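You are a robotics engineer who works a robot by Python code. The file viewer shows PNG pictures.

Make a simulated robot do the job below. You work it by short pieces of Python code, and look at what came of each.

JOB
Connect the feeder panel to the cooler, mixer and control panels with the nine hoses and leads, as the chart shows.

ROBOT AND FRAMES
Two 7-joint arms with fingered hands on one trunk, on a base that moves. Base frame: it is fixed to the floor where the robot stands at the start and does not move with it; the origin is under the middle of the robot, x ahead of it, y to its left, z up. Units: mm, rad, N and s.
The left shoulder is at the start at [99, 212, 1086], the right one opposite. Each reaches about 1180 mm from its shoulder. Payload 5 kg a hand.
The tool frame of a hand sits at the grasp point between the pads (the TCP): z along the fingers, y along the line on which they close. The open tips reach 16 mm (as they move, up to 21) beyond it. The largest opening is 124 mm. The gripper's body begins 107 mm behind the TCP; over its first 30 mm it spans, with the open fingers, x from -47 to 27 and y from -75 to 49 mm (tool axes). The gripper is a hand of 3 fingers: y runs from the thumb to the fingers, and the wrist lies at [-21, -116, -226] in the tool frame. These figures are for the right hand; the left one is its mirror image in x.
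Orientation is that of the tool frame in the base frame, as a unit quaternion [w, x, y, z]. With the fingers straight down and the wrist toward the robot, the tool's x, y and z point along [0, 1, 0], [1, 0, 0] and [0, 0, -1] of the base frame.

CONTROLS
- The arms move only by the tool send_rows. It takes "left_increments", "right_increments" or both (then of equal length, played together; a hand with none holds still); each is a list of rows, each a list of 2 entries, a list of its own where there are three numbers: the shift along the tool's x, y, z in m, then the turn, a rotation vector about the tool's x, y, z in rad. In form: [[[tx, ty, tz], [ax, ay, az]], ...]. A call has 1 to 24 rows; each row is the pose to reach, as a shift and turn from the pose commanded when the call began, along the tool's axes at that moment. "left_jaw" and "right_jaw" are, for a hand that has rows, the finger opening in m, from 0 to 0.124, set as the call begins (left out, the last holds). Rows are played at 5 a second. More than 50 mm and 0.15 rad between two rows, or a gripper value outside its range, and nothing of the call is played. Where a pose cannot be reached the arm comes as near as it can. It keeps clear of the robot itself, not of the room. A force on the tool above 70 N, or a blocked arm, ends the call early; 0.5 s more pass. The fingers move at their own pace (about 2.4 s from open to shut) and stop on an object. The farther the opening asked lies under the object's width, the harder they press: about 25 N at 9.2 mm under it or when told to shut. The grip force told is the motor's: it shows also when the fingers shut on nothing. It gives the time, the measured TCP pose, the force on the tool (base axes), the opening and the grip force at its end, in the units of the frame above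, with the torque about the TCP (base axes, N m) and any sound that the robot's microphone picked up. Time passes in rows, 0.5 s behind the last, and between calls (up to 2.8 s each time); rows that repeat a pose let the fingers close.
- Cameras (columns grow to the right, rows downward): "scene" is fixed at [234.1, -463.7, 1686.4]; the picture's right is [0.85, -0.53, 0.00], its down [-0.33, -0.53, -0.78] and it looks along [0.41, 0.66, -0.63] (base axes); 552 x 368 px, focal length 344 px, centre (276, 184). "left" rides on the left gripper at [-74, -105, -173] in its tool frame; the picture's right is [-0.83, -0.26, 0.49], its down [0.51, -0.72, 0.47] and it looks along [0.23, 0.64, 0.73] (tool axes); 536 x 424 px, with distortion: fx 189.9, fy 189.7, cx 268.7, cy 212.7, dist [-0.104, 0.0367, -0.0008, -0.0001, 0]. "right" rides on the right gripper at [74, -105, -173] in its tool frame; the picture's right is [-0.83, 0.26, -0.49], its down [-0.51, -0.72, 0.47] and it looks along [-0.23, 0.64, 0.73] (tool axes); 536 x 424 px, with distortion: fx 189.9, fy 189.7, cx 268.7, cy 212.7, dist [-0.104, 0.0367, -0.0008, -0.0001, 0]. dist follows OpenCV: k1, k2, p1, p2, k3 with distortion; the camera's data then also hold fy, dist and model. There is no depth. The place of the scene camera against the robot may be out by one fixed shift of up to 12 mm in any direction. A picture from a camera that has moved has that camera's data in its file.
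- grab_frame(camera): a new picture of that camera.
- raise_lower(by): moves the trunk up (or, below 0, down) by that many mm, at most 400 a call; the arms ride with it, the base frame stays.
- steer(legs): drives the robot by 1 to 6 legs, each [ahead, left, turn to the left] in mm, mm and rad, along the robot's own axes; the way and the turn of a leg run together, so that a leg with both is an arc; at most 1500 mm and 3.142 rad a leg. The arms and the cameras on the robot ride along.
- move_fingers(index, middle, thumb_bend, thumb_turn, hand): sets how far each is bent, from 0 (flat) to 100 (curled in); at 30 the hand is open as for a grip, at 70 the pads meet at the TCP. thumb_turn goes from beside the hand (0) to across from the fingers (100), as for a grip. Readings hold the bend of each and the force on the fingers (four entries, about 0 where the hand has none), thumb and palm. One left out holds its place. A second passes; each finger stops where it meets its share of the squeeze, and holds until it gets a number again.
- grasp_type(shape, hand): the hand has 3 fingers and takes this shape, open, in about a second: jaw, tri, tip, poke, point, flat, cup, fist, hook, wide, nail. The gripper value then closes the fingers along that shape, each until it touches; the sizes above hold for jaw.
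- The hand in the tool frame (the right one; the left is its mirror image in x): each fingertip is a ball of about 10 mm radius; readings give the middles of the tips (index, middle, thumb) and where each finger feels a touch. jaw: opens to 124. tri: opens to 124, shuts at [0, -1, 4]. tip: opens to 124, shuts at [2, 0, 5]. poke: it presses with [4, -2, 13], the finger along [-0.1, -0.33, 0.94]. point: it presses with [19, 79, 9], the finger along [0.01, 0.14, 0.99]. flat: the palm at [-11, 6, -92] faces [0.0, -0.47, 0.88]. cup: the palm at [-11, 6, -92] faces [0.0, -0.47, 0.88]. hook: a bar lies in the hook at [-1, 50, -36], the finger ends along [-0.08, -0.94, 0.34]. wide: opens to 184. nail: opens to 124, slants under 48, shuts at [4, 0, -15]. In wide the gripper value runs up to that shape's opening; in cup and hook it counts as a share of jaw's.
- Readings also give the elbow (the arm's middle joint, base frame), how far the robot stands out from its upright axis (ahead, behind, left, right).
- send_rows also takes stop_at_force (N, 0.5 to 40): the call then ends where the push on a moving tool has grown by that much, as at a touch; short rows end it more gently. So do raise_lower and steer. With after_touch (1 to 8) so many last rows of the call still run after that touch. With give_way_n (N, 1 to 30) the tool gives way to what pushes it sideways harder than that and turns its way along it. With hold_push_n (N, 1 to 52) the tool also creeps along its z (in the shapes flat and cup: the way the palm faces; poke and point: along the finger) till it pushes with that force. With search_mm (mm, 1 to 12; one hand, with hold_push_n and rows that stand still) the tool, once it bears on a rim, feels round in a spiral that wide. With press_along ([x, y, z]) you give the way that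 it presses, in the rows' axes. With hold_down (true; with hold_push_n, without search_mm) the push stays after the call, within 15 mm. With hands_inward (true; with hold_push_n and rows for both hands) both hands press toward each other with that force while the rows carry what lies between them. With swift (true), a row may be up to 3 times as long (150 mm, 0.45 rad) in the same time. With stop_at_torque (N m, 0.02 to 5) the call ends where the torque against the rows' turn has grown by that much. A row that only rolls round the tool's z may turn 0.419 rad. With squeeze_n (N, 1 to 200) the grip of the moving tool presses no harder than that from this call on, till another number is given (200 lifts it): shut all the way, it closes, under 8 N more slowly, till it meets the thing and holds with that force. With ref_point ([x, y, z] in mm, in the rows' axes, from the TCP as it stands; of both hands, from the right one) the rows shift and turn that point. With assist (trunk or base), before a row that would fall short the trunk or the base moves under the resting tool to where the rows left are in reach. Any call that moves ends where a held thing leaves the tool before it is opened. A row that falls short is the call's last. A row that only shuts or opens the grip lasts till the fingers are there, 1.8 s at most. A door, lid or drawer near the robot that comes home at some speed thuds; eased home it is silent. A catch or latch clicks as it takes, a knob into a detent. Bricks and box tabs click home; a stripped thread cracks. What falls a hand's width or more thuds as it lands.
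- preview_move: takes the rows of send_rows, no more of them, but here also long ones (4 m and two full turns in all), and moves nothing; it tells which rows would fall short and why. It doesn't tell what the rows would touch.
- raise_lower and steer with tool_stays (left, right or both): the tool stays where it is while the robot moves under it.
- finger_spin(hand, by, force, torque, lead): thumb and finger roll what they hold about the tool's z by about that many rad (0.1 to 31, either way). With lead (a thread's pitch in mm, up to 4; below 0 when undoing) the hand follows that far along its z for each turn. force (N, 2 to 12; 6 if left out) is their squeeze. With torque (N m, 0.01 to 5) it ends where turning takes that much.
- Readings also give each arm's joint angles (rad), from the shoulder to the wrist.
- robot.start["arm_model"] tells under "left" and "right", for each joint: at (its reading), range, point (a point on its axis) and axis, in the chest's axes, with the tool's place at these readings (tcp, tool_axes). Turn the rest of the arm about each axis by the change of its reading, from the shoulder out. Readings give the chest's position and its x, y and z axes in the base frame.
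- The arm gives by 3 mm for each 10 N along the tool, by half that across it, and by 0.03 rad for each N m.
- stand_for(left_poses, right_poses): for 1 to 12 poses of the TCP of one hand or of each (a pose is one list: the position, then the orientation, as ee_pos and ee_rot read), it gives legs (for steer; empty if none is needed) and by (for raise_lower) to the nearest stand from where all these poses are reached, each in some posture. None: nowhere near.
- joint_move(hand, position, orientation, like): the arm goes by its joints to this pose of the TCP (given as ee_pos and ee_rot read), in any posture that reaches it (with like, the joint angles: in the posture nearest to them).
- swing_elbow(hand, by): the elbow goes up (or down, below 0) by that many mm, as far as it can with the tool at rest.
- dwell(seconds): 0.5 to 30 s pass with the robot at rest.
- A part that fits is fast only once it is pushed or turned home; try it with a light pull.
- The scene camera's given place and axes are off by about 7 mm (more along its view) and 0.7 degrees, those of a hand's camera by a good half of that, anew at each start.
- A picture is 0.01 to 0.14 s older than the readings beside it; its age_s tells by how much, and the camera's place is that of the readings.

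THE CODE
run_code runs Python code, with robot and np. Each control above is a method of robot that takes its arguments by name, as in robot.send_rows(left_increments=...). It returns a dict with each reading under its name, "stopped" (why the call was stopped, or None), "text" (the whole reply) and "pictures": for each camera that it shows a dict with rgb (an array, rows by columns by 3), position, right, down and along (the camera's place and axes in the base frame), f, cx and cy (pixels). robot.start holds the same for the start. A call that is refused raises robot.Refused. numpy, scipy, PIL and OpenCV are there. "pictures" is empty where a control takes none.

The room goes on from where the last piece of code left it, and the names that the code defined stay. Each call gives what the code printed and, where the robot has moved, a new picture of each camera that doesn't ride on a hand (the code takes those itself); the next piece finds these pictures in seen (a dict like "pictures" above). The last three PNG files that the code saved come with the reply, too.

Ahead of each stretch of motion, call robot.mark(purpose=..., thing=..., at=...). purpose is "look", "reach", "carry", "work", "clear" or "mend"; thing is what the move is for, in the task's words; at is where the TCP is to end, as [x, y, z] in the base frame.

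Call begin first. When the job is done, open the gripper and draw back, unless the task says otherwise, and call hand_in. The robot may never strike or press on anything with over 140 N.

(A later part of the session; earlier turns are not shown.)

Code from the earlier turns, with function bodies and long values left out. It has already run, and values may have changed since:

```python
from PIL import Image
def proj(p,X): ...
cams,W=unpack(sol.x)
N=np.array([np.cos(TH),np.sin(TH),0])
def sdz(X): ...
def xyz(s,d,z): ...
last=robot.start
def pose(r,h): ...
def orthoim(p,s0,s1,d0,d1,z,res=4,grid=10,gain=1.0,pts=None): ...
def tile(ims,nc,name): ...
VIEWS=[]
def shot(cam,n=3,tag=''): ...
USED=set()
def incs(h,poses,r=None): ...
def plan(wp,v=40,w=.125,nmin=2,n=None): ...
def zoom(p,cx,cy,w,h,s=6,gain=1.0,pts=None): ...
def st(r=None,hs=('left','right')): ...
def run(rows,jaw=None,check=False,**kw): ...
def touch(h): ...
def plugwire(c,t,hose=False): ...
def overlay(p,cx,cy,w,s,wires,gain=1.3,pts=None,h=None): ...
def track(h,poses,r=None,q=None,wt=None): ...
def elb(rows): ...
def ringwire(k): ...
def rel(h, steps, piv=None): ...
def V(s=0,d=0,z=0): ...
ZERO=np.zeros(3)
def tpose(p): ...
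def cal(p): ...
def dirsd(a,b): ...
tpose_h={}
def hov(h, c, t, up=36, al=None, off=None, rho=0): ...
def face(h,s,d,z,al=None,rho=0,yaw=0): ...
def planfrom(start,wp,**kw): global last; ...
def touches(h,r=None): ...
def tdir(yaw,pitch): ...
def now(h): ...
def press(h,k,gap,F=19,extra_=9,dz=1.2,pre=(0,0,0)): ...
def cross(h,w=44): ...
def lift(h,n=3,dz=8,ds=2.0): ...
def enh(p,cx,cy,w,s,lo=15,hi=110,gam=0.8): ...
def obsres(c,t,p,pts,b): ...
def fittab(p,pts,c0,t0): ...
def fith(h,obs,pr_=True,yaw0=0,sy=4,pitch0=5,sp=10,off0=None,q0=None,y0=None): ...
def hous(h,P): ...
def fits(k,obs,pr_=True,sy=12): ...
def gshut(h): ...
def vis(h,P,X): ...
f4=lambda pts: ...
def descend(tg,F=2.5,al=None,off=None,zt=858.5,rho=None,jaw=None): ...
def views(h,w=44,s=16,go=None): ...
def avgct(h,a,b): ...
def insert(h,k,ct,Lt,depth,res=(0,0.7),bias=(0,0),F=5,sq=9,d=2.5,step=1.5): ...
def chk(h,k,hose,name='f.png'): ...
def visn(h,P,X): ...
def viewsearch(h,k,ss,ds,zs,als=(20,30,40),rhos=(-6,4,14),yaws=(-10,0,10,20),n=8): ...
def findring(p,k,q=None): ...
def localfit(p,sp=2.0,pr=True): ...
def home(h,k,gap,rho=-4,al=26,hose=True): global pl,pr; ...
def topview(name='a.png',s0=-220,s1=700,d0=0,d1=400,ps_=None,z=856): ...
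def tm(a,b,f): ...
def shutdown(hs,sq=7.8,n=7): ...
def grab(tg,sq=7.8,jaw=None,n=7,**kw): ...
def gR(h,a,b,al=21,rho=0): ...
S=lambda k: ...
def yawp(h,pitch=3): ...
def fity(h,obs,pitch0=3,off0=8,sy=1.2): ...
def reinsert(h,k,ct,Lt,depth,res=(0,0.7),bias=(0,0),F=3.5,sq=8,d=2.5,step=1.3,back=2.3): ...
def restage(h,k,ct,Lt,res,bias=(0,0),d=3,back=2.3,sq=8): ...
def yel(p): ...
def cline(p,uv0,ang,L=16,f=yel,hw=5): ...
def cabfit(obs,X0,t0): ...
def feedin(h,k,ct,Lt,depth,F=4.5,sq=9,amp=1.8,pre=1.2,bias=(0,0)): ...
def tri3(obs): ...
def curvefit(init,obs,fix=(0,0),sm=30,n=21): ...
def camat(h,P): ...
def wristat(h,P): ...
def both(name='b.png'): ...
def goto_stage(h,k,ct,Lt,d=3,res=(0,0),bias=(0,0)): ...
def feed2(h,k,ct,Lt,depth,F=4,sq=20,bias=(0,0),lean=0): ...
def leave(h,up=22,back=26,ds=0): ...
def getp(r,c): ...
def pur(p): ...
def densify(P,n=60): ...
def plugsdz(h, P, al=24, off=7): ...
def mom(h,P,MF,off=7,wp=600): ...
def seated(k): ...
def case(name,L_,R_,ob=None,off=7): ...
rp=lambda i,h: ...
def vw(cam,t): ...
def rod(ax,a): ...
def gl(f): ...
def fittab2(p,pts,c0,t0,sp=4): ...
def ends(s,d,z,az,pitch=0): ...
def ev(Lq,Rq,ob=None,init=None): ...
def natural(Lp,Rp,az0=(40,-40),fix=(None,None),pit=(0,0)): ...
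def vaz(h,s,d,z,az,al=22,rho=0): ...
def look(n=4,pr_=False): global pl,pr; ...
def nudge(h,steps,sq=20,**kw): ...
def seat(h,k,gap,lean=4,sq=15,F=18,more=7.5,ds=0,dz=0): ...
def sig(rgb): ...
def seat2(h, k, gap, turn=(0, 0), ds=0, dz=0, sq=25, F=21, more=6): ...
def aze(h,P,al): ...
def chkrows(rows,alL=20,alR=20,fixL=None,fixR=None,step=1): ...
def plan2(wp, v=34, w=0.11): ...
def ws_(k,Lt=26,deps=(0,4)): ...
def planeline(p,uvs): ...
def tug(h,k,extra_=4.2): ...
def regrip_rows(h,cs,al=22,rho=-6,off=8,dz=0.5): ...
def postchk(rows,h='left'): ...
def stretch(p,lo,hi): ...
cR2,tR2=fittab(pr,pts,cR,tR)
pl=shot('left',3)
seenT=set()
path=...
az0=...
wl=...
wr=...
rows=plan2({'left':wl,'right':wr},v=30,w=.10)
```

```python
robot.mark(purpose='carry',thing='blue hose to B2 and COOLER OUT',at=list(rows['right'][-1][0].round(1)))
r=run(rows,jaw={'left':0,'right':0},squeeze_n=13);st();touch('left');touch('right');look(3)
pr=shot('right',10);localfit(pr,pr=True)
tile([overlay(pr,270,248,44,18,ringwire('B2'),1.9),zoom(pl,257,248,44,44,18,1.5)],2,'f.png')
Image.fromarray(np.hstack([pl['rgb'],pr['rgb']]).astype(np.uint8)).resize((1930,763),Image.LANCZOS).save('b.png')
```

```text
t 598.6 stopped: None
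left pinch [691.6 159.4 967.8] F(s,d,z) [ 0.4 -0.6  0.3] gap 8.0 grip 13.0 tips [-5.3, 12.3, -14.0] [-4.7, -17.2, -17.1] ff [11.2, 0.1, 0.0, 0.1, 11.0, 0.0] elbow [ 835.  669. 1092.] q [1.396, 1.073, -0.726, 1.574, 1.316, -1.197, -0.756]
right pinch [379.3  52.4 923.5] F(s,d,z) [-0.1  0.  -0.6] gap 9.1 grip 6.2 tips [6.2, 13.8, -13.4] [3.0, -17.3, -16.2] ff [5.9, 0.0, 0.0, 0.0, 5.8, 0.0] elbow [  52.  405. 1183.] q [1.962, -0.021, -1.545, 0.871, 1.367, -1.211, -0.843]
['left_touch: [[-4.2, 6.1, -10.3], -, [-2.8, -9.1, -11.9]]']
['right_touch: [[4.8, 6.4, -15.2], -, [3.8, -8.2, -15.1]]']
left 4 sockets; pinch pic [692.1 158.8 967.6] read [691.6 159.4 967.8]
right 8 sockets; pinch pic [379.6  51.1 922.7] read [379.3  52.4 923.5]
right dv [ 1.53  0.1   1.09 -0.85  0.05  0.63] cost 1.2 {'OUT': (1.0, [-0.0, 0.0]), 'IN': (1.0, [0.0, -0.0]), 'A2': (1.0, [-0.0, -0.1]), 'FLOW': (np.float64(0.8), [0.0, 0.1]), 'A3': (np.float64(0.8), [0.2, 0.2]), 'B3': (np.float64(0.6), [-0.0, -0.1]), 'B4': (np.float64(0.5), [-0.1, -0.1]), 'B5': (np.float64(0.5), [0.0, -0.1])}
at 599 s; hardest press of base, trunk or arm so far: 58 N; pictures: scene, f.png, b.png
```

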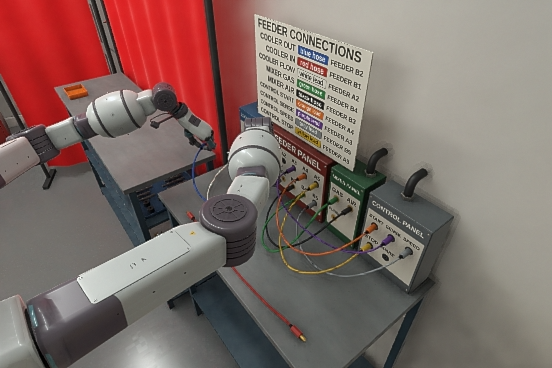

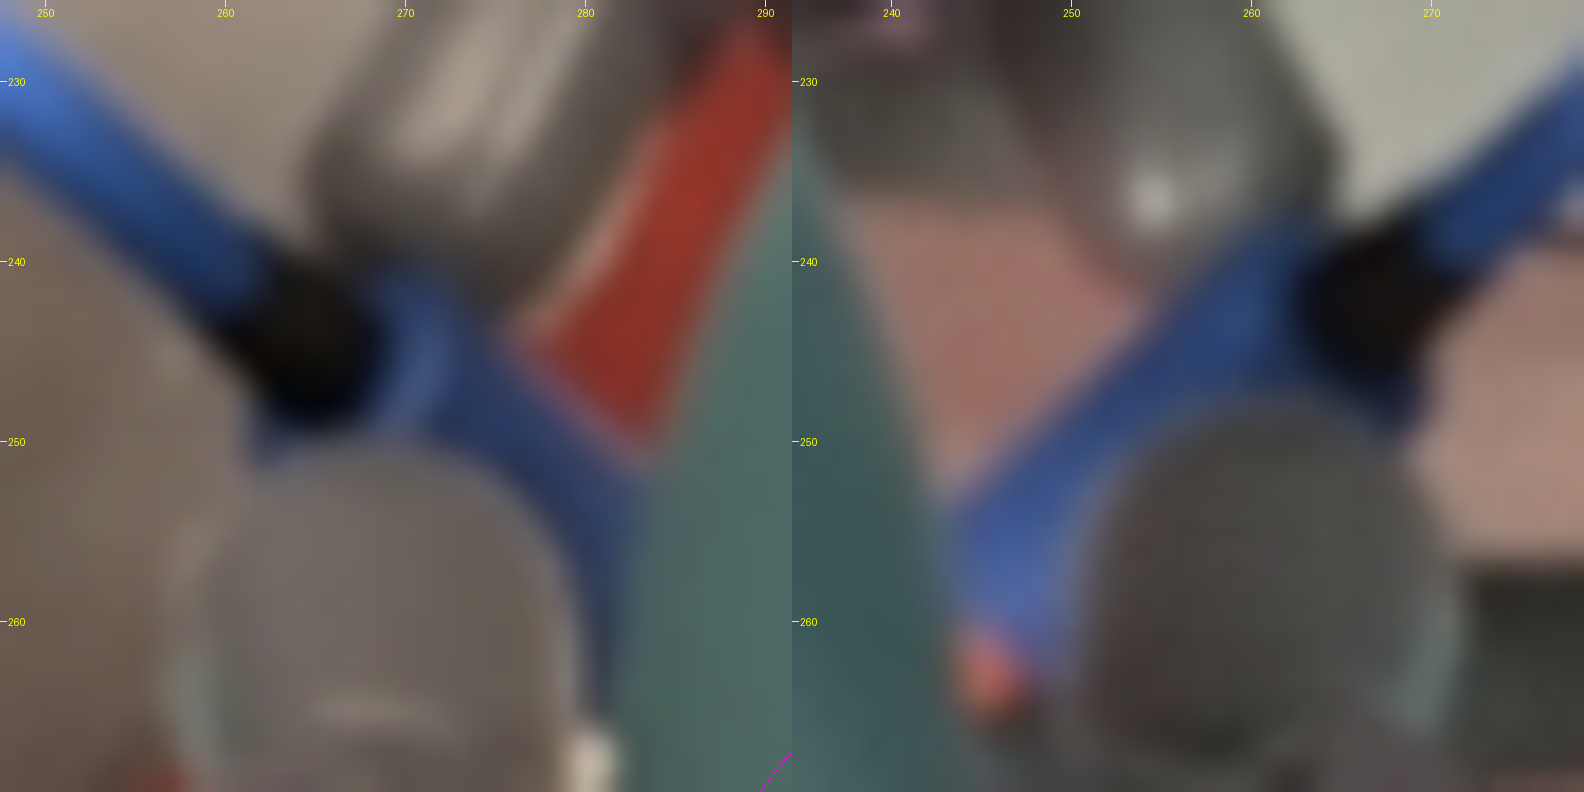

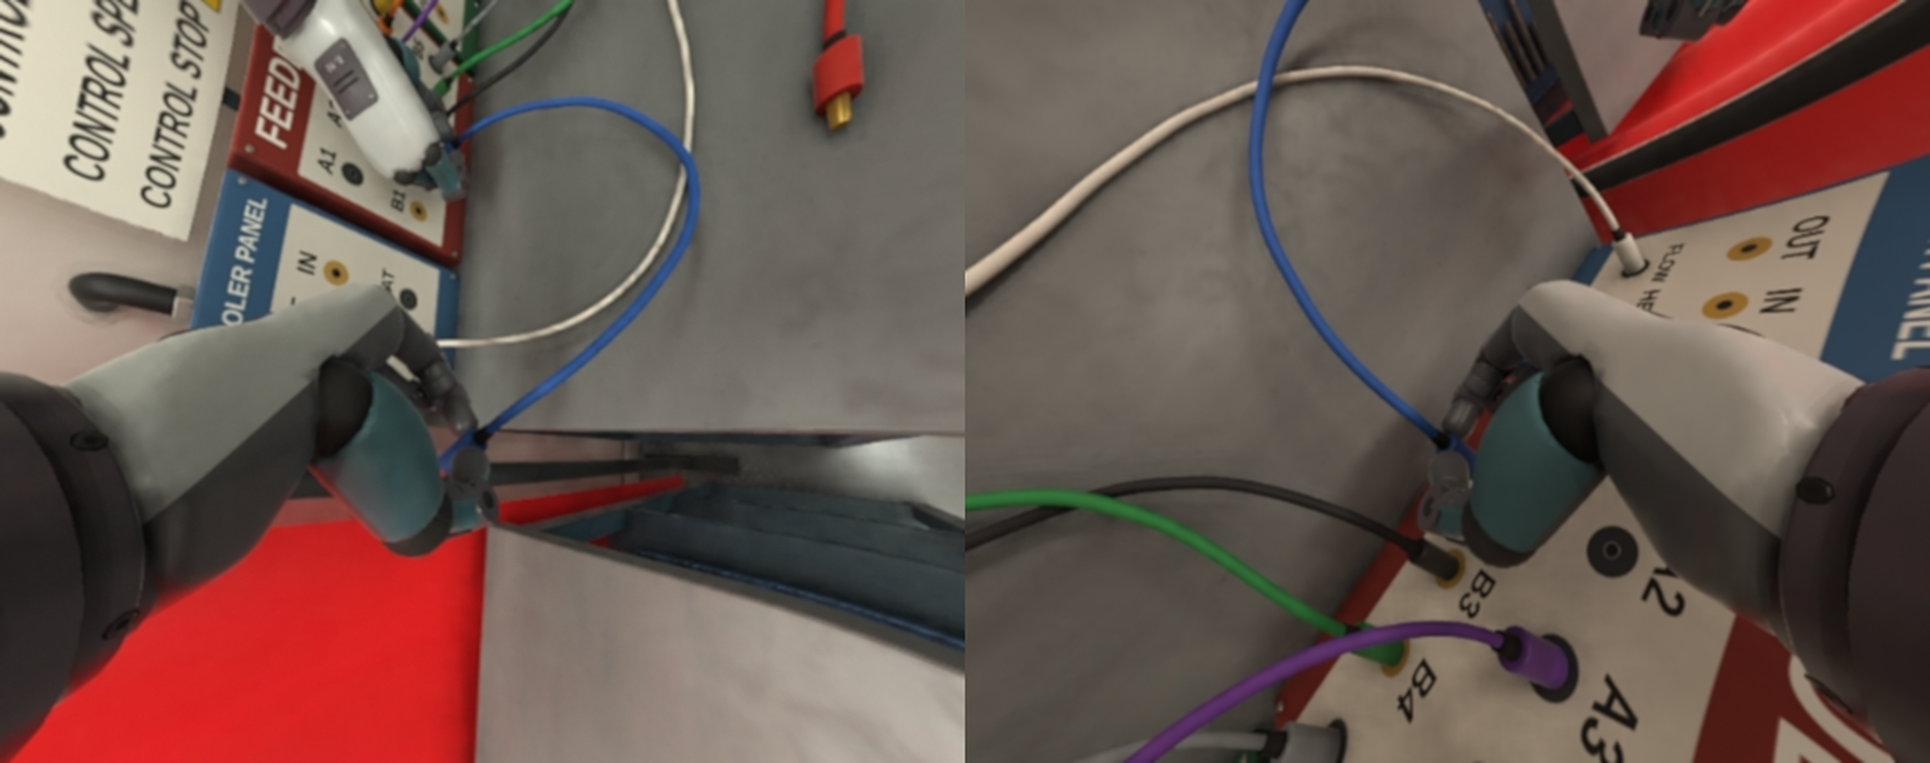

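```python
ptsR=[('edge',(276.4,245.2)),('edge',(282.8,251.3)),('R',(261,249.4)),('R',(269.7,240.1)),('F',(280.3,265.9)),(-25,(260.2,241.3))]
ct=fity('right',[(pr,ptsR)],0,10.5)
pl=shot('left',10);localfit(pl,pr=True)
uv=proj(cal(pl),W['B2']-25*N)[0];print(uv)
ps=stretch(pr,10,130)
tile([overlay(ps,272,250,44,14,plugwire(*ct,True)+ringwire('B2'),1),overlay(pl,*uv,44,14,plugwire(*ct,True)+ringwire('B2'),1.6),zoom(pl,*uv,44,44,14,1.6)],3,'f.png')
```

```text
yaw prior 3.8
right pitch,yaw,off,dy,dz [-3.45  2.88  9.25 -0.71 -2.03] bias [-0.1   0.16] cost 5.6 
  tip(27) [379.52  15.04 918.55] +- [0.63 0.84 1.22] dir(s,z) deg [ 0.83 -4.17] tool c,t [-3.24 -1.16 -9.67] [-0.92  0.05  0.4 ]
left dv [-0.07  1.38 -0.4  -0.33  0.24 -0.59] cost 0.6 {'IN': (1.0, [-0.0, 0.0]), 'A1': (1.0, [-0.0, 0.0]), 'HEAT': (np.float64(0.8), [0.0, 0.1]), 'B1': (1, [0.0, -0.1])}
[241.65  88.34]
at 599 s; hardest press of base, trunk or arm so far: 58 N; pictures: f.png
```

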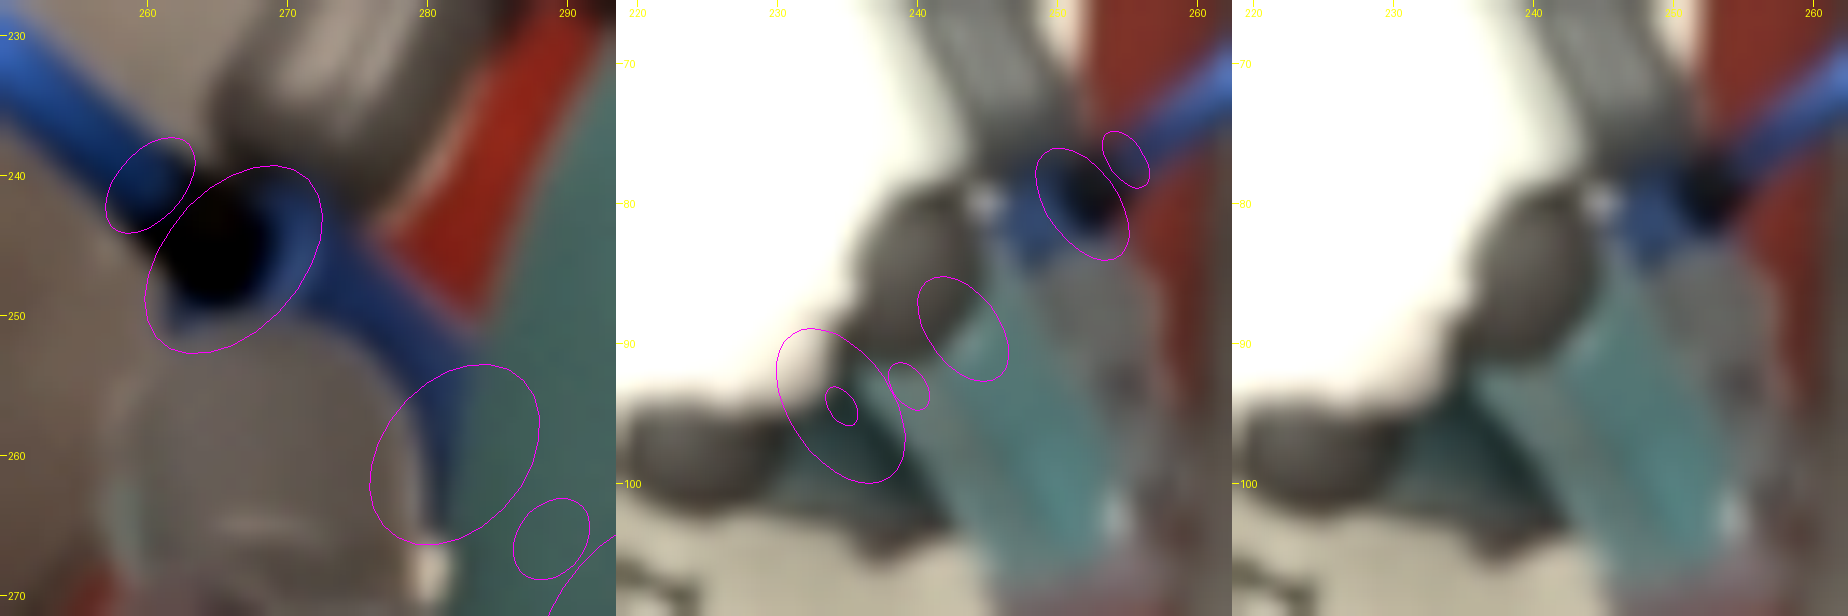

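```python
p0=vw('right',594.1)[-1]
tile([zoom(stretch(p0,10,130),272,252,36,36,24,1),zoom(stretch(pr,10,130),272,252,36,36,24,1)],2,'f.png')
x0,R0=tpose(p0);print('flat plug in tool',R0.T@(cR2-x0),R0.T@tR2)
```

```text
flat plug in tool [ -3.78  -3.11 -11.83] [-0.94 -0.    0.34]
at 599 s; hardest press of base, trunk or arm so far: 58 N; pictures: f.png
```

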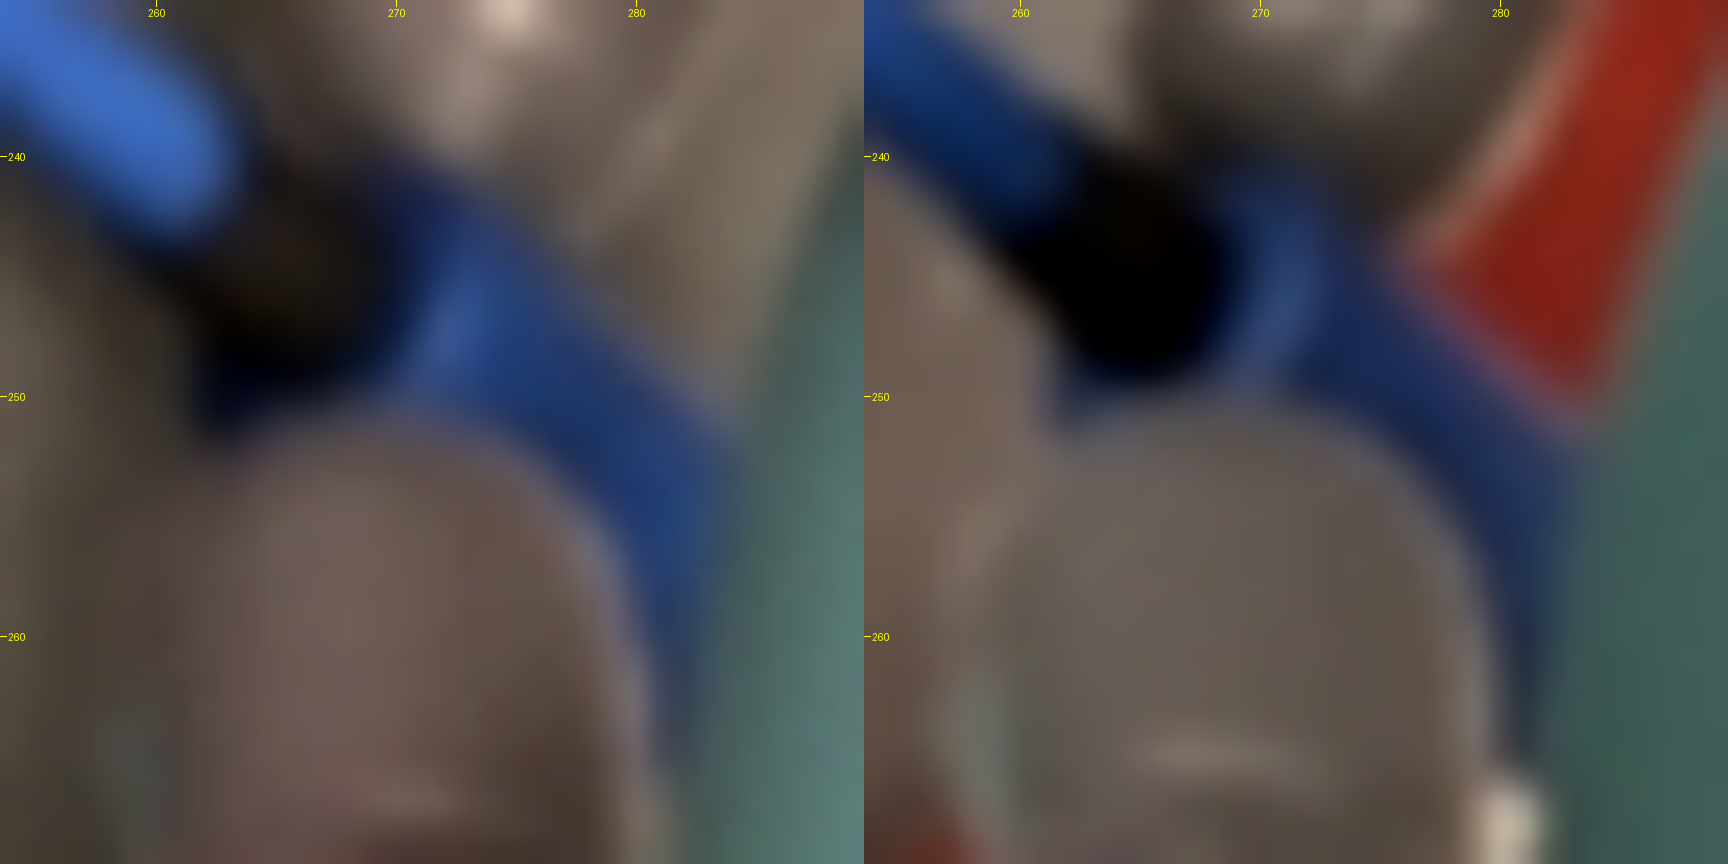

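```python
ptsR=[('edge',(276.4,245.0)),('edge',(282.6,251.4)),('R',(261,249.4)),('R',(269.2,240.1)),('F',(280.3,265.9)),(-25,(259.8,241.0))]
ct=fith('right',[(pr,ptsR)],yaw0=2.4,sy=1.3,pitch0=1,sp=3.5,off0=10)
c,t=ct;print(sdz(c+31*t))
goto_stage('right','B2',ct,31,4,(0,0))
pr=shot('right',6);localfit(pr,pr=False);st(hs=['left']);touch('left');touch('right')
ps=stretch(pr,10,150)
tile([overlay(ps,275,255,50,16,plugwire(*now('right'),True)+ringwire('B2'),1),zoom(pr,290,290,160,160,5,1.6)],2,'f.png')
```

```text
right pitch,yaw,off,dy,dz [-1.91  1.57  9.13 -0.63 -2.17] bias [-0.11  0.14] cost 4.8 
  tip(27) [379.26  15.05 919.64] +- [0.63 0.8  1.19] dir(s,z) deg [ 0.4  -2.19] tool c,t [-3.22 -1.28 -9.79] [-0.93  0.03  0.37]
[379.28  11.05 919.48]
right shift [-0.8 -7.1  2.9] turn 2.2
t 599.5 stopped: None
right pinch [378.4  45.  924.9] F(s,d,z) [ 0.3 -0.2 -0.3] gap 9.1 grip 6.2 tips [6.2, 13.8, -13.4] [3.0, -17.3, -16.2] ff [6.0, 0.0, 0.0, 0.1, 5.7, 0.0] elbow [  51.  405. 1184.] q [1.965, -0.019, -1.555, 0.878, 1.335, -1.187, -0.822]
left 4 sockets; pinch pic [692.2 158.8 967.6] read [691.7 159.4 967.8]
right 8 sockets; pinch pic [379.   43.8 923.9] read [378.4  45.  924.9]
tip [378.2   3.6 922.2] socket [378.5  -0.  922.4] [-0.1  0. ]
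t 599.5 stopped: None
left pinch [691.7 159.4 967.8] F(s,d,z) [ 0.8 -0.4 -0.9] gap 8.0 grip 12.9 tips [-5.3, 12.3, -14.0] [-4.7, -17.2, -17.1] ff [11.2, 0.1, 0.1, 0.0, 11.2, 0.0] elbow [ 835.  669. 1092.] q [1.396, 1.073, -0.726, 1.574, 1.318, -1.196, -0.757]
['left_touch: [[-4.1, 5.3, -11.3], -, [-2.3, -8.5, -11.8]]']
['right_touch: [[4.8, 7.5, -15.3], -, [3.9, -7.8, -15.3]]']
at 600 s; hardest press of base, trunk or arm so far: 58 N; pictures: scene, f.png
```

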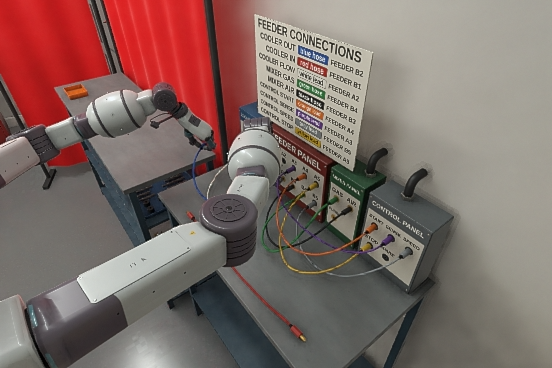

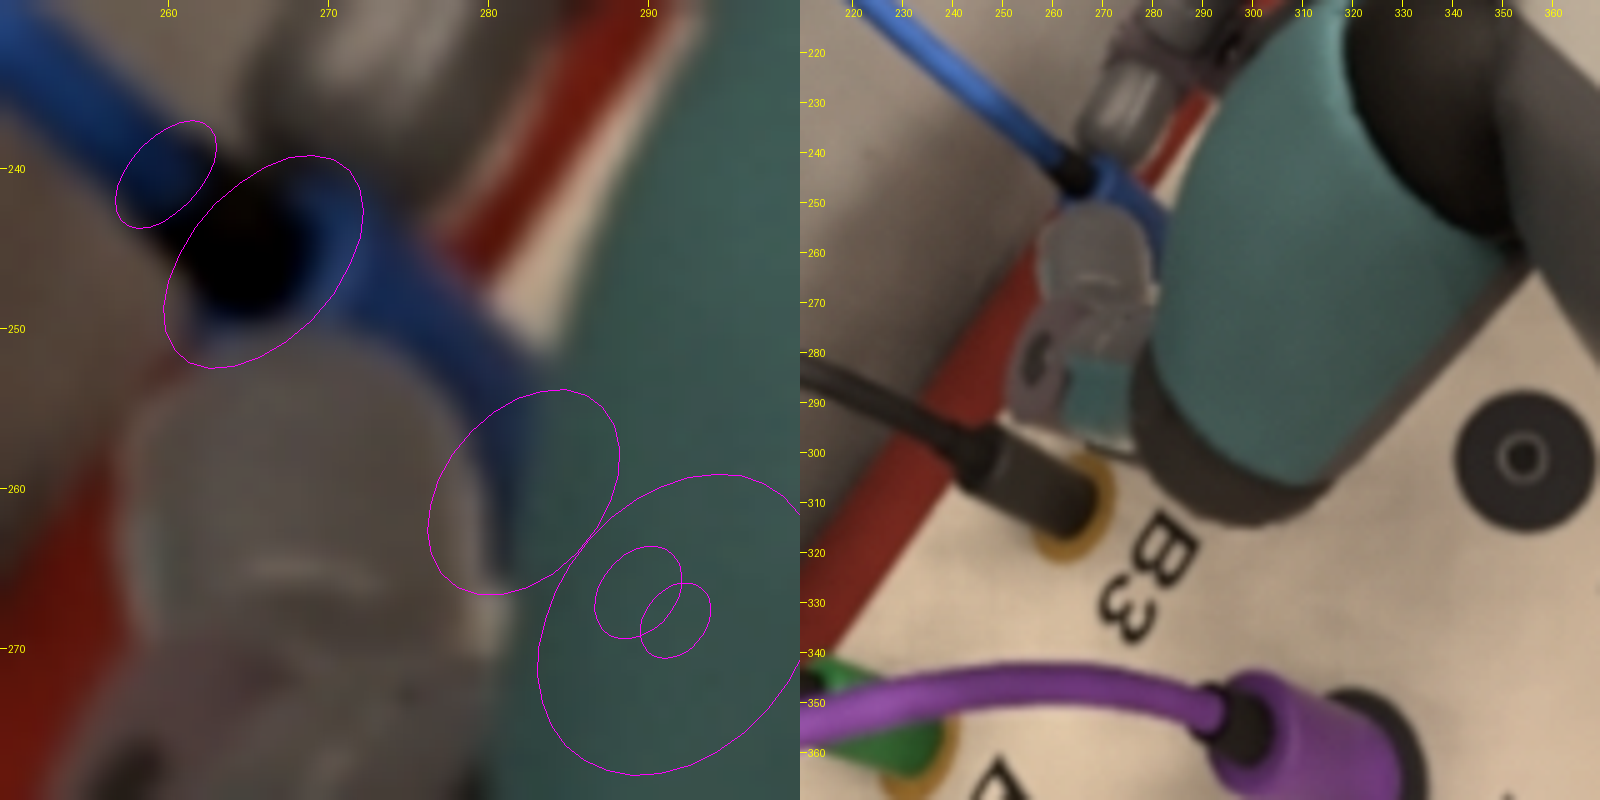

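```python
r=feed2('right','B2',now('right'),31,11,F=4,sq=16)
pr=shot('right',6);localfit(pr,pr=False);touch('left')
ps=stretch(pr,10,150)
tile([overlay(ps,275,255,50,16,plugwire(*now('right'),True)+ringwire('B2'),1),zoom(pr,290,290,160,160,5,1.6)],2,'f.png')
```

```text
tip [378.2   3.7 922.3] shift [0.2 0.  0.2]
housing [ 400.   31. 1107.]
>> stopped in row 10 (right hand): the force on the tool changed by as much as was asked; the commanded pose now lies on the row's line, as far along as the tool got
t 602.0 stopped: stopped in row 10 (right hand): the force on the tool changed by as much as was asked; the commanded pose now lies on the row's line, as far along as the tool got
right pinch [378.8  34.2 925.1] F(s,d,z) [ 0.6 -1.8 -1.3] gap 7.9 grip 15.7 tips [6.2, 13.8, -13.4] [3.3, -14.9, -17.1] ff [13.7, 0.0, 0.1, 0.0, 13.5, 0.0] elbow [  60.  402. 1182.] q [1.962, -0.042, -1.543, 0.82, 1.339, -1.185, -0.86]
['right_touch: [[3.8, 7.3, -11.9], -, [2.7, -7.8, -14.6]]']
[[384.4, 31.8, 919.0], [372.4, 32.2, 928.6]]
left 4 sockets; pinch pic [692.2 158.2 967.8] read [691.8 158.8 968.3]
right 8 sockets; pinch pic [379.8  33.7 924.1] read [378.8  34.2 925.1]
tip if unslipped [377.8  -6.7 922.7]
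['left_touch: [[-3.7, 5.9, -11.5], -, [-2.9, -9.0, -12.0]]']
at 602 s; hardest press of base, trunk or arm so far: 58 N; pictures: scene, f.png
```

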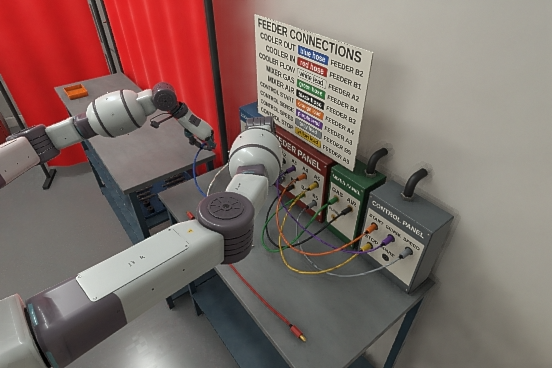

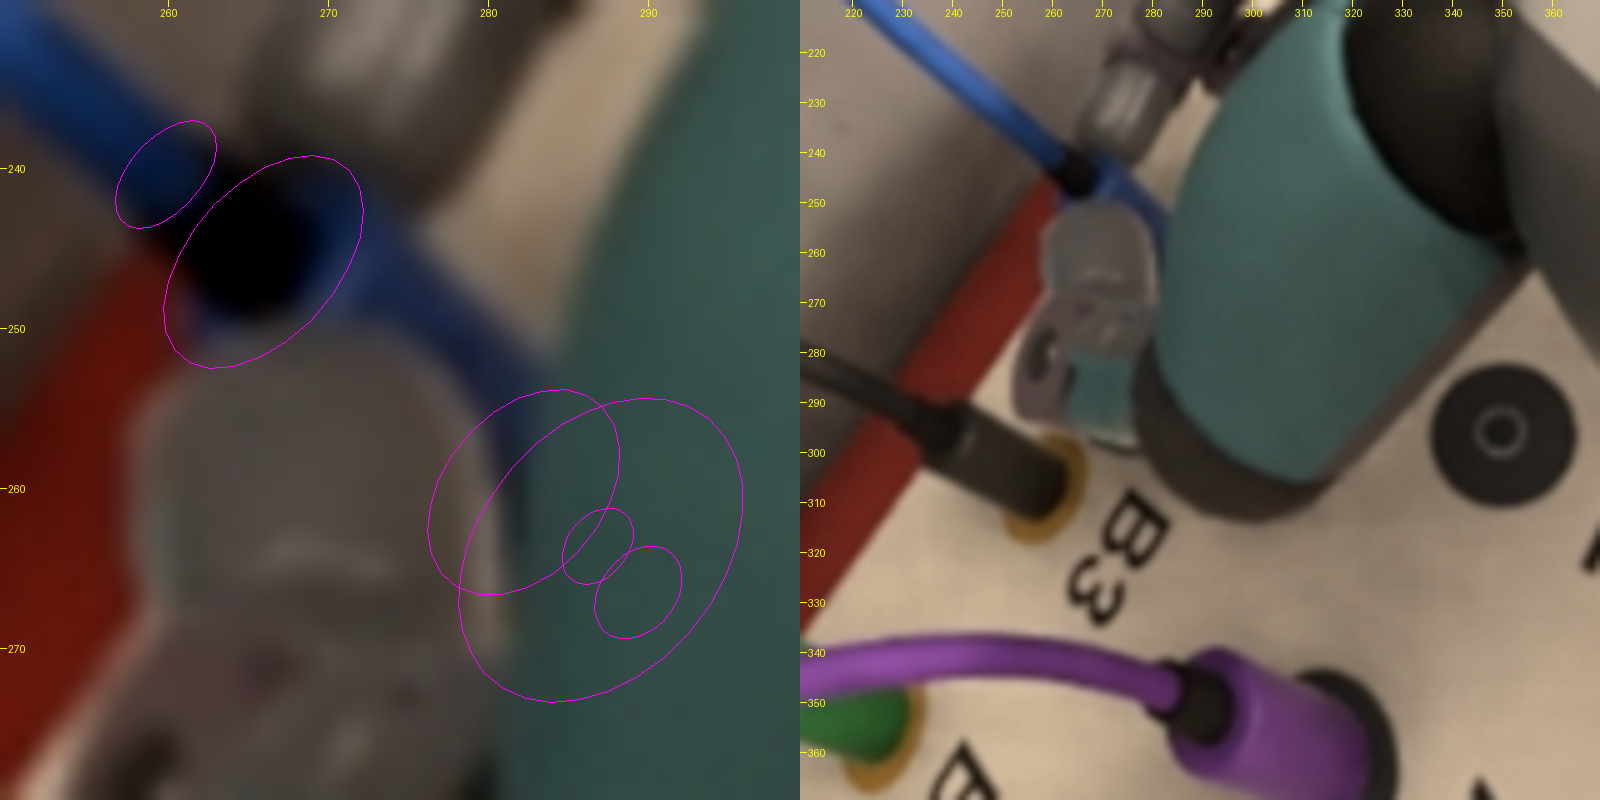

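```python
tpose_h['right']=tpose(pr)
ok=seat2('right','B2',9.3,turn=(0,0),ds=0.3,dz=-0.4,sq=23,F=20,more=5)
print(ok)
pr=shot('right',6);localfit(pr,pr=False);c,t=now('right');print(sdz(c+31*t));touch('left')
ps=stretch(pr,10,150)
tile([overlay(ps,275,255,50,16,plugwire(*now('right'),True)+ringwire('B2'),1),zoom(pr,290,290,160,160,5,1.6)],2,'f.png')
```

```text
>> heard: snap
t 604.1 stopped: None
right pinch [379.9  25.2 925.8] F(s,d,z) [-0.8  9.1 -1. ] gap 8.9 grip 23.0 tips [5.2, 12.2, -14.5] [4.0, -16.4, -17.0] ff [21.0, 0.0, 0.1, 0.0, 21.7, 0.0] elbow [  80.  409. 1180.] q [1.958, -0.075, -1.531, 0.744, 1.347, -1.182, -0.911]
['right_touch: [[2.7, 6.1, -11.9], -, [3.2, -8.2, -13.8]]']
[-0.07 -0.04  0.05] [[385.7, 21.8, 919.5], [373.8, 23.3, 927.6]]
True
[379.45 -16.77 922.39]
['left_touch: [[-4.3, 5.7, -10.9], -, [-3.4, -8.4, -12.1]]']
at 604 s; hardest press of base, trunk or arm so far: 58 N; pictures: scene, f.png
```

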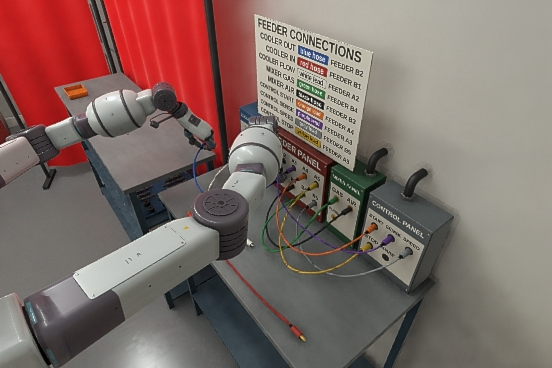

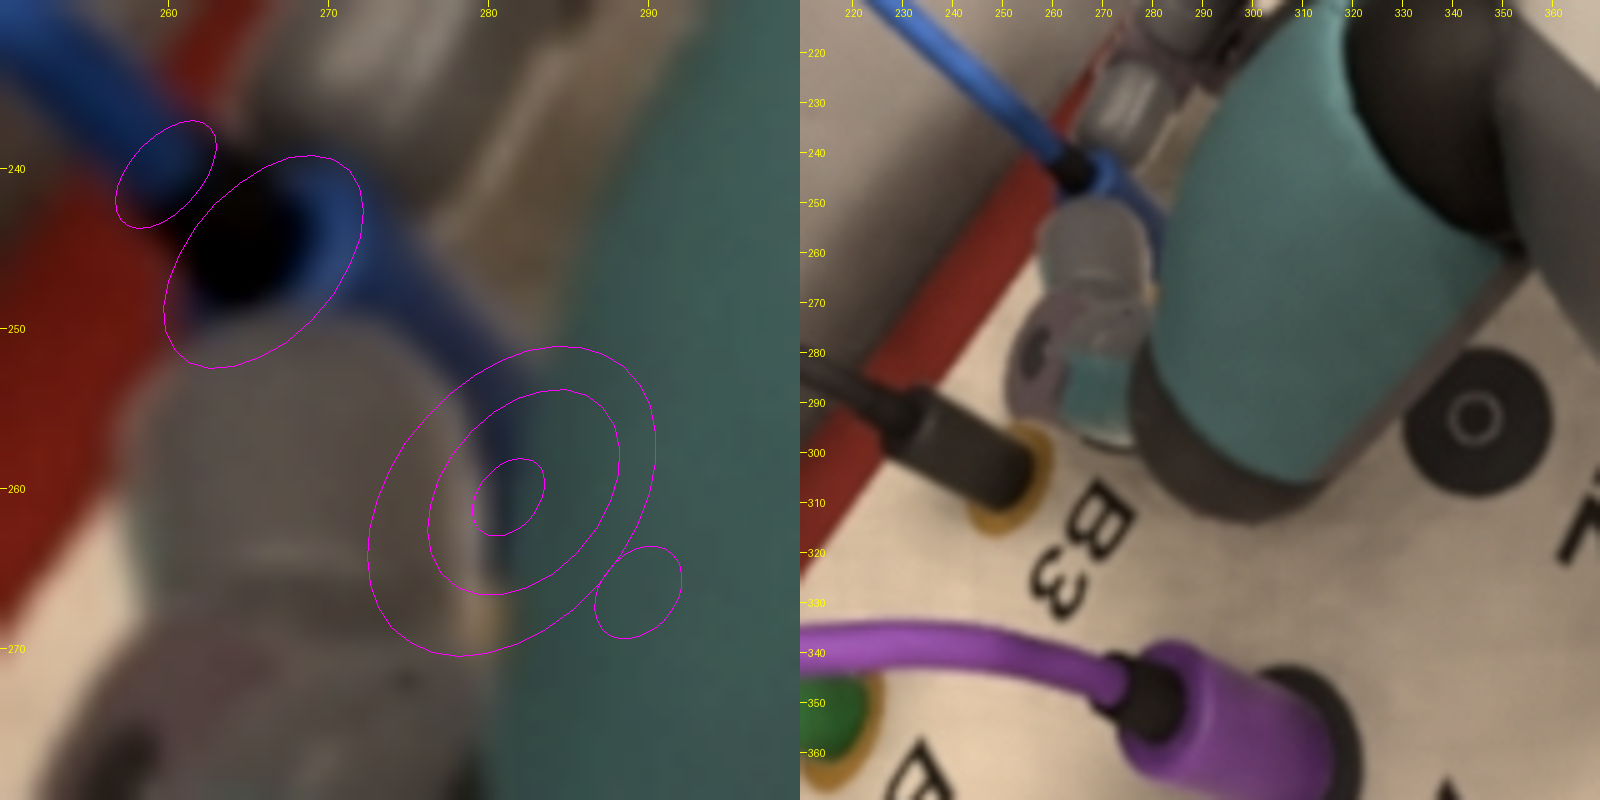

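```python
r=tug('right','B2');touch('right');touch('left');USED.add('B2')
pr=shot('right',3);localfit(pr,pr=False);pl=shot('left',3);localfit(pl,pr=False);ps_=shot('scene',3)
p589=vw('right',589.0)[-1]
ims=[orthoim(cal(p),180,640,120,340,858,res=2,grid=20,gain=1.5) for p in (p589,pr,pl,ps_)]
tile(ims,2,'o.png')
```

```text
t 605.3 stopped: None
right pinch [378.1  26.5 924.3] F(s,d,z) [ 1.4 -4.5  0.6] gap 8.5 grip 23.2 tips [6.6, 13.6, -14.5] [1.3, -16.0, -16.2] ff [18.3, 0.0, 0.1, 0.0, 18.0, 0.1] elbow [  71.  407. 1182.] q [1.958, -0.061, -1.531, 0.77, 1.34, -1.183, -0.892]
['right_touch: [[3.2, 8.0, -12.1], -, [2.6, -7.2, -13.8]]']
['left_touch: [[-3.4, 5.9, -11.4], -, [-2.7, -9.2, -12.1]]']
at 605 s; hardest press of base, trunk or arm so far: 58 N; pictures: scene, o.png
```

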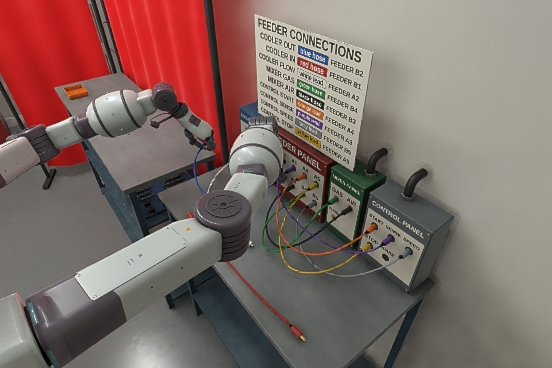

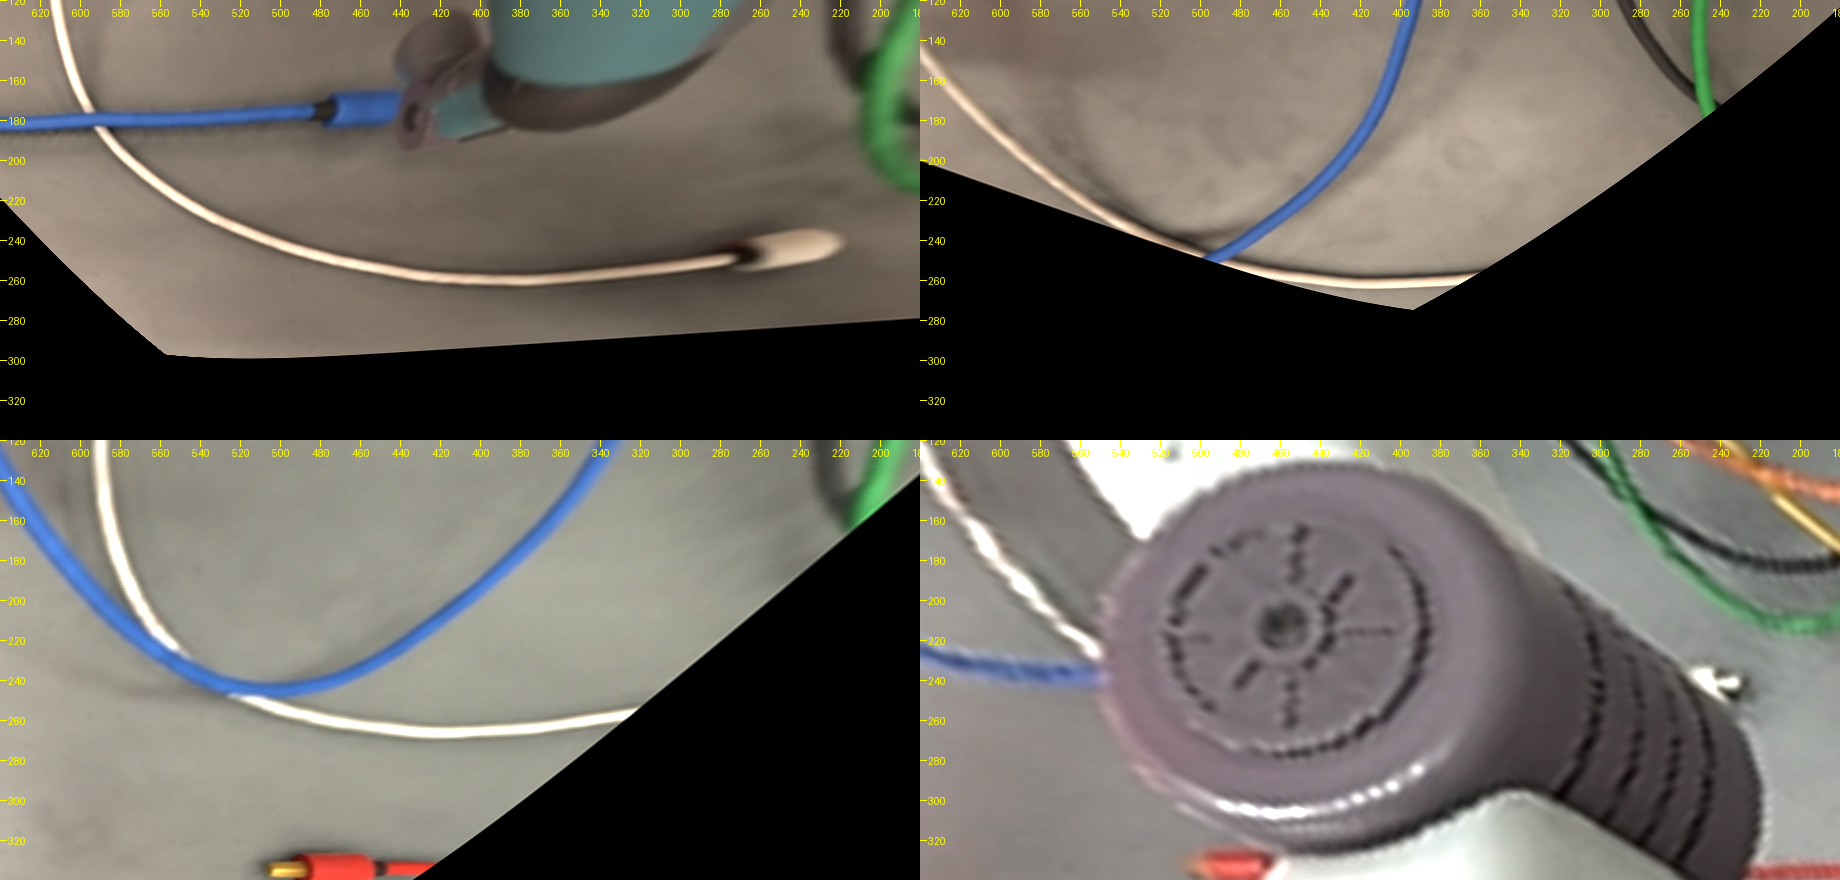

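```python
for Lp in [(692,159,968),(650,112,995),(615,72,1004),(600.3,52,1005),(600.3,24,1002)]:
    natural(Lp,(378.5,24,922),(20,0),fix=(None,0))
cW=xyz(252,243,859.5);tW=dirsd(-.99,-.13)
lv=rel('right',[(V(0,-.6,0),ZERO),(V(0.5,0.5,1.5),ZERO),(V(4,8,10),ZERO),(V(10,26,26),ZERO)])
wr=[vaz('right',388,115,985,-14,20,-22),vaz('right',345,205,1005,-48,20,-8),vaz('right',282,240,955,-76,20,2),hov('right',cW,tW,24,20,7.8,4)]
rr=lv+planfrom({'right':lv[-1]},{'right':wr})['right']
print(len(rr))
```

```text
(692, 159, 968) (378.5, 24, 922) az [43.  0.] moments [-27.  -0. -23.  -2.] low [446. 224. 880.] far [535. 256. 900.]
(650, 112, 995) (378.5, 24, 922) az [23.  0.] moments [-28.  -0. -24.  -1.] low [433. 211. 885.] far [518. 248. 907.]
(615, 72, 1004) (378.5, 24, 922) az [6. 0.] moments [-27.   0. -25.  -1.] low [439. 208. 885.] far [508. 235. 903.]
(600.3, 52, 1005) (378.5, 24, 922) az [0. 0.] moments [-27.  -1. -25.  -2.] low [443. 205. 884.] far [515. 227. 903.]
(600.3, 24, 1002) (378.5, 24, 922) az [-5.  0.] moments [-27.  -0. -24.  -6.] low [455. 198. 886.] far [511. 211. 896.]
19
at 605 s; hardest press of base, trunk or arm so far: 58 N; pictures: none, as the robot has not moved
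```

```python
wl=[vaz('left',652,113,994,22,21,-16),vaz('left',617,73,1004,7,20,-22),face('left',600.3,53,1005,20,-24)]
P0=pose(last,'left')
ll=[P0]*3+plan({'left':wl},n=len(rr)-3)['left']
rows={'left':ll,'right':rr}
elb(rows);postchk(rows)
oL=track('left',rows['left']);oR=track('right',rows['right'])
for i,(P,Q) in enumerate(zip(rows['left'],rows['right'])): print(i,sdz(P[0]+P[1]@np.array([-4,-2,-15.3])).round(),sdz(Q[0]+Q[1]@np.array([4,-2,-15.3])).round(),'elbows',sdz(oL[i][1][3]).round(),sdz(oR[i][1][3]).round(),'wrists %.0f'%np.linalg.norm(oL[i][1][5]-oR[i][1][5]))
chkrows({'left':ll},20,20,fixR=(378.5,24,922,0,0),step=3)
print(robot.preview_move(left_increments=incs('left',rows['left'][:24]),right_increments=incs('right',rows['right'][:24]))['text'][:500])
```

```text
left 19 rows; elbow min z [ 836.  663. 1095.] end [ 724.  516. 1124.] margin 0.49
right 19 rows; elbow min z [-146.  435. 1132.] end [-146.  435. 1132.] margin 0.34
min distance to post axis (joints 5-7, camera, housing) [333. 120. 119. 156.  93.]
0 [693. 156. 965.] [377.  26. 925.] elbows [ 838.  667. 1095.] [  73.  407. 1181.] wrists 392
1 [693. 156. 965.] [378.  27. 926.] elbows [ 838.  667. 1095.] [  72.  407. 1182.] wrists 391
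2 [693. 156. 965.] [381.  35. 935.] elbows [ 838.  667. 1095.] [  66.  405. 1186.] wrists 384
3 [690. 153. 967.] [387.  53. 951.] elbows [ 836.  663. 1095.] [  53.  403. 1194.] wrists 368
4 [686. 148. 970.] [387.  62. 956.] elbows [ 831.  654. 1095.] [  42.  402. 1196.] wrists 359
5 [679. 141. 975.] [387.  80. 965.] elbows [ 823.  641. 1095.] [  23.  401. 1200.] wrists 348
6 [672. 134. 979.] [384. 105. 977.] elbows [ 816.  629. 1096.] [  -4.  400. 1205.] wrists 340
7 [665. 127. 984.] [379. 127. 985.] elbows [ 808.  616. 1098.] [ -28.  401. 1208.] wrists 338
8 [658. 119. 988.] [372. 147. 992.] elbows [ 800.  604. 1100.] [ -49.  403. 1210.] wrists 339
9 [652. 112. 992.] [364. 165. 996.] elbows [ 792.  593. 1102.] [ -68.  406. 1211.] wrists 345
10 [645. 105. 995.] [355. 181. 998.] elbows [ 784.  581. 1105.] [ -85.  409. 1210.] wrists 353
11 [638.  98. 998.] [345. 195. 997.] elbows [ 775.  571. 1108.] [ -99.  412. 1208.] wrists 363
12 [ 632.   90. 1000.] [334. 208. 993.] elbows [ 767.  561. 1110.] [-111.  415. 1204.] wrists 376
13 [ 626.   83. 1001.] [320. 218. 985.] elbows [ 759.  551. 1113.] [-121.  418. 1197.] wrists 389
14 [ 619.   76. 1002.] [306. 227. 973.] elbows [ 750.  542. 1116.] [-129.  421. 1188.] wrists 403
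15 [ 613.   68. 1003.] [290. 234. 953.] elbows [ 741.  533. 1119.] [-137.  425. 1174.] wrists 419
16 [ 606.   61. 1004.] [273. 241. 922.] elbows [ 733.  524. 1121.] [-143.  429. 1154.] wrists 438
17 [ 602.   56. 1004.] [264. 244. 898.] elbows [ 727.  519. 1123.] [-145.  433. 1139.] wrists 451
18 [ 599.   53. 1005.] [259. 245. 886.] elbows [ 724.  516. 1124.] [-146.  435. 1132.] wrists 457
0 [693. 155. 964.  36.] [378.  24. 922.   0.] chord 339 [-27.   6. -23.  -4.] low [451. 223. 879.]
3 [691. 153. 966.  35.] [378.  24. 922.   0.] chord 336 [-27.   6. -23.  -4.] low [450. 223. 879.]
6 [672. 133. 978.  29.] [378.  24. 922.   0.] chord 315 [-27.   3. -23.  -2.] low [449. 223. 881.]
9 [652. 112. 990.  21.] [378.  24. 922.   0.] chord 292 [-27.   2. -24.  -1.] low [434. 210. 883.]
12 [633.  90. 998.  13.] [378.  24. 922.   0.] chord 272 [-27.   1. -24.  -1.] low [436. 209. 884.]
15 [ 613.   68. 1002.    5.] [378.  24. 922.   0.] chord 251 [-27.  -0. -25.  -2.] low [440. 207. 884.]
18 [ 600.   52. 1003.    0.] [378.  24. 922.   0.] chord 238 [-27.  -1. -26.  -2.] low [443. 205. 883.]
every row is in reach
left fingertips at the last pose, as now bent (base frame): [[695.0, 577.0, 999.0], [695.0, 567.0, 1060.0], [694.0, 604.0, 1014.0]]
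right fingertips at the last pose, as now bent (base frame): [[556.0, 238.0, 885.0], [536.0, 235.0, 945.0], [528.0, 229.0, 887.0]]
at 605 s; hardest press of base, trunk or arm so far: 58 N; pictures: scene
```

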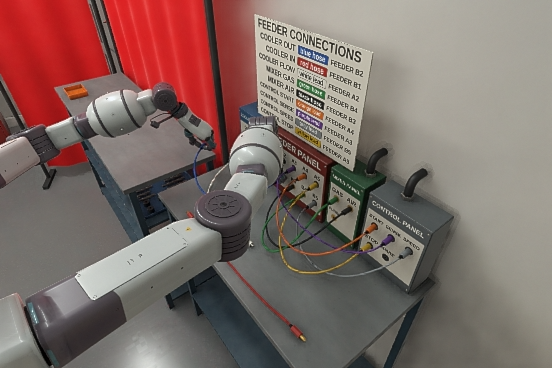

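```python
wl=[vaz('left',648,116,993,23,21,-20),vaz('left',615,75,1004,7,20,-24),face('left',600.3,53,1005,20,-24)]
ll=[P0]*2+plan({'left':wl},n=len(rr)-2)['left'];rows={'left':ll,'right':rr};postchk(rows)
robot.mark(purpose='carry',thing='blue hose plug to COOLER OUT (right hand goes to the white lead plug)',at=list(rows['left'][-1][0].round(1)))
r=run(rows,jaw={'left':0,'right':22},squeeze_n=13);st();touch('left');look(3)
pl=shot('left',10);localfit(pl,pr=True);pr=shot('right',6);localfit(pr,pr=True)
uv=proj(cal(pr),cW)[0];print(uv)
tile([overlay(pl,257,250,44,18,ringwire('OUT'),1.6),overlay(pr,*uv,56,14,plugwire(cW,tW,False),1.3)],2,'f.png')
Image.fromarray(np.hstack([pl['rgb'],pr['rgb']]).astype(np.uint8)).resize((1930,763),Image.LANCZOS).save('b.png')
```

```text
min distance to post axis (joints 5-7, camera, housing) [333. 122. 127. 156. 101.]
t 612.0 stopped: None
left pinch [ 600.2   58.6 1008.8] F(s,d,z) [-0.2 -0.1 -0.6] gap 7.9 grip 13.2 tips [-5.3, 12.3, -14.0] [-4.7, -17.2, -17.1] ff [11.0, 0.0, 0.0, 0.0, 11.0, 0.0] elbow [ 724.  517. 1121.] q [1.714, 0.719, -0.885, 1.206, 1.293, -1.529, -1.407]
right pinch [259.  245.6 887.3] F(s,d,z) [ 0.3  0.2 -0.3] gap 23.9 grip 0.1 tips [5.3, 21.7, -13.9] [2.7, -22.1, -17.4] ff [0.1, 0.0, 0.0, 0.0, 0.0, 0.1] elbow [-149.  440. 1120.] q [1.827, 0.407, -1.623, 1.904, 0.555, -1.663, 1.265]
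['left_touch: [[-3.7, 6.0, -11.0], -, [-2.8, -8.8, -12.3]]']
left 2 sockets; pinch pic [ 599.9   56.7 1008.8] read [ 600.2   58.6 1008.8]
right 6 sockets; pinch pic [258.5 243.6 886.2] read [259.  245.6 887.3]
left dv [ 0.39 -0.33  0.31  0.01  0.3  -0.07] cost 0.2 {'A2': (1.0, [0.0, -0.1]), 'A3': (np.float64(0.9), [-0.0, 0.1])}
right dv [ 0.04  0.49  0.56 -0.32  0.03  0.06] cost 0.4 {'A2': (1.0, [-0.0, -0.0]), 'B1': (1.0, [0.0, 0.0]), 'A1': (np.float64(0.9), [-0.0, -0.0]), 'A3': (1, [-0.1, 0.1]), 'B3': (np.float64(0.8), [0.1, -0.0]), 'B4': (np.float64(0.6), [0.0, -0.0])}
[257.12 256.07]
at 612 s; hardest press of base, trunk or arm so far: 58 N; pictures: scene, f.png, b.png
```

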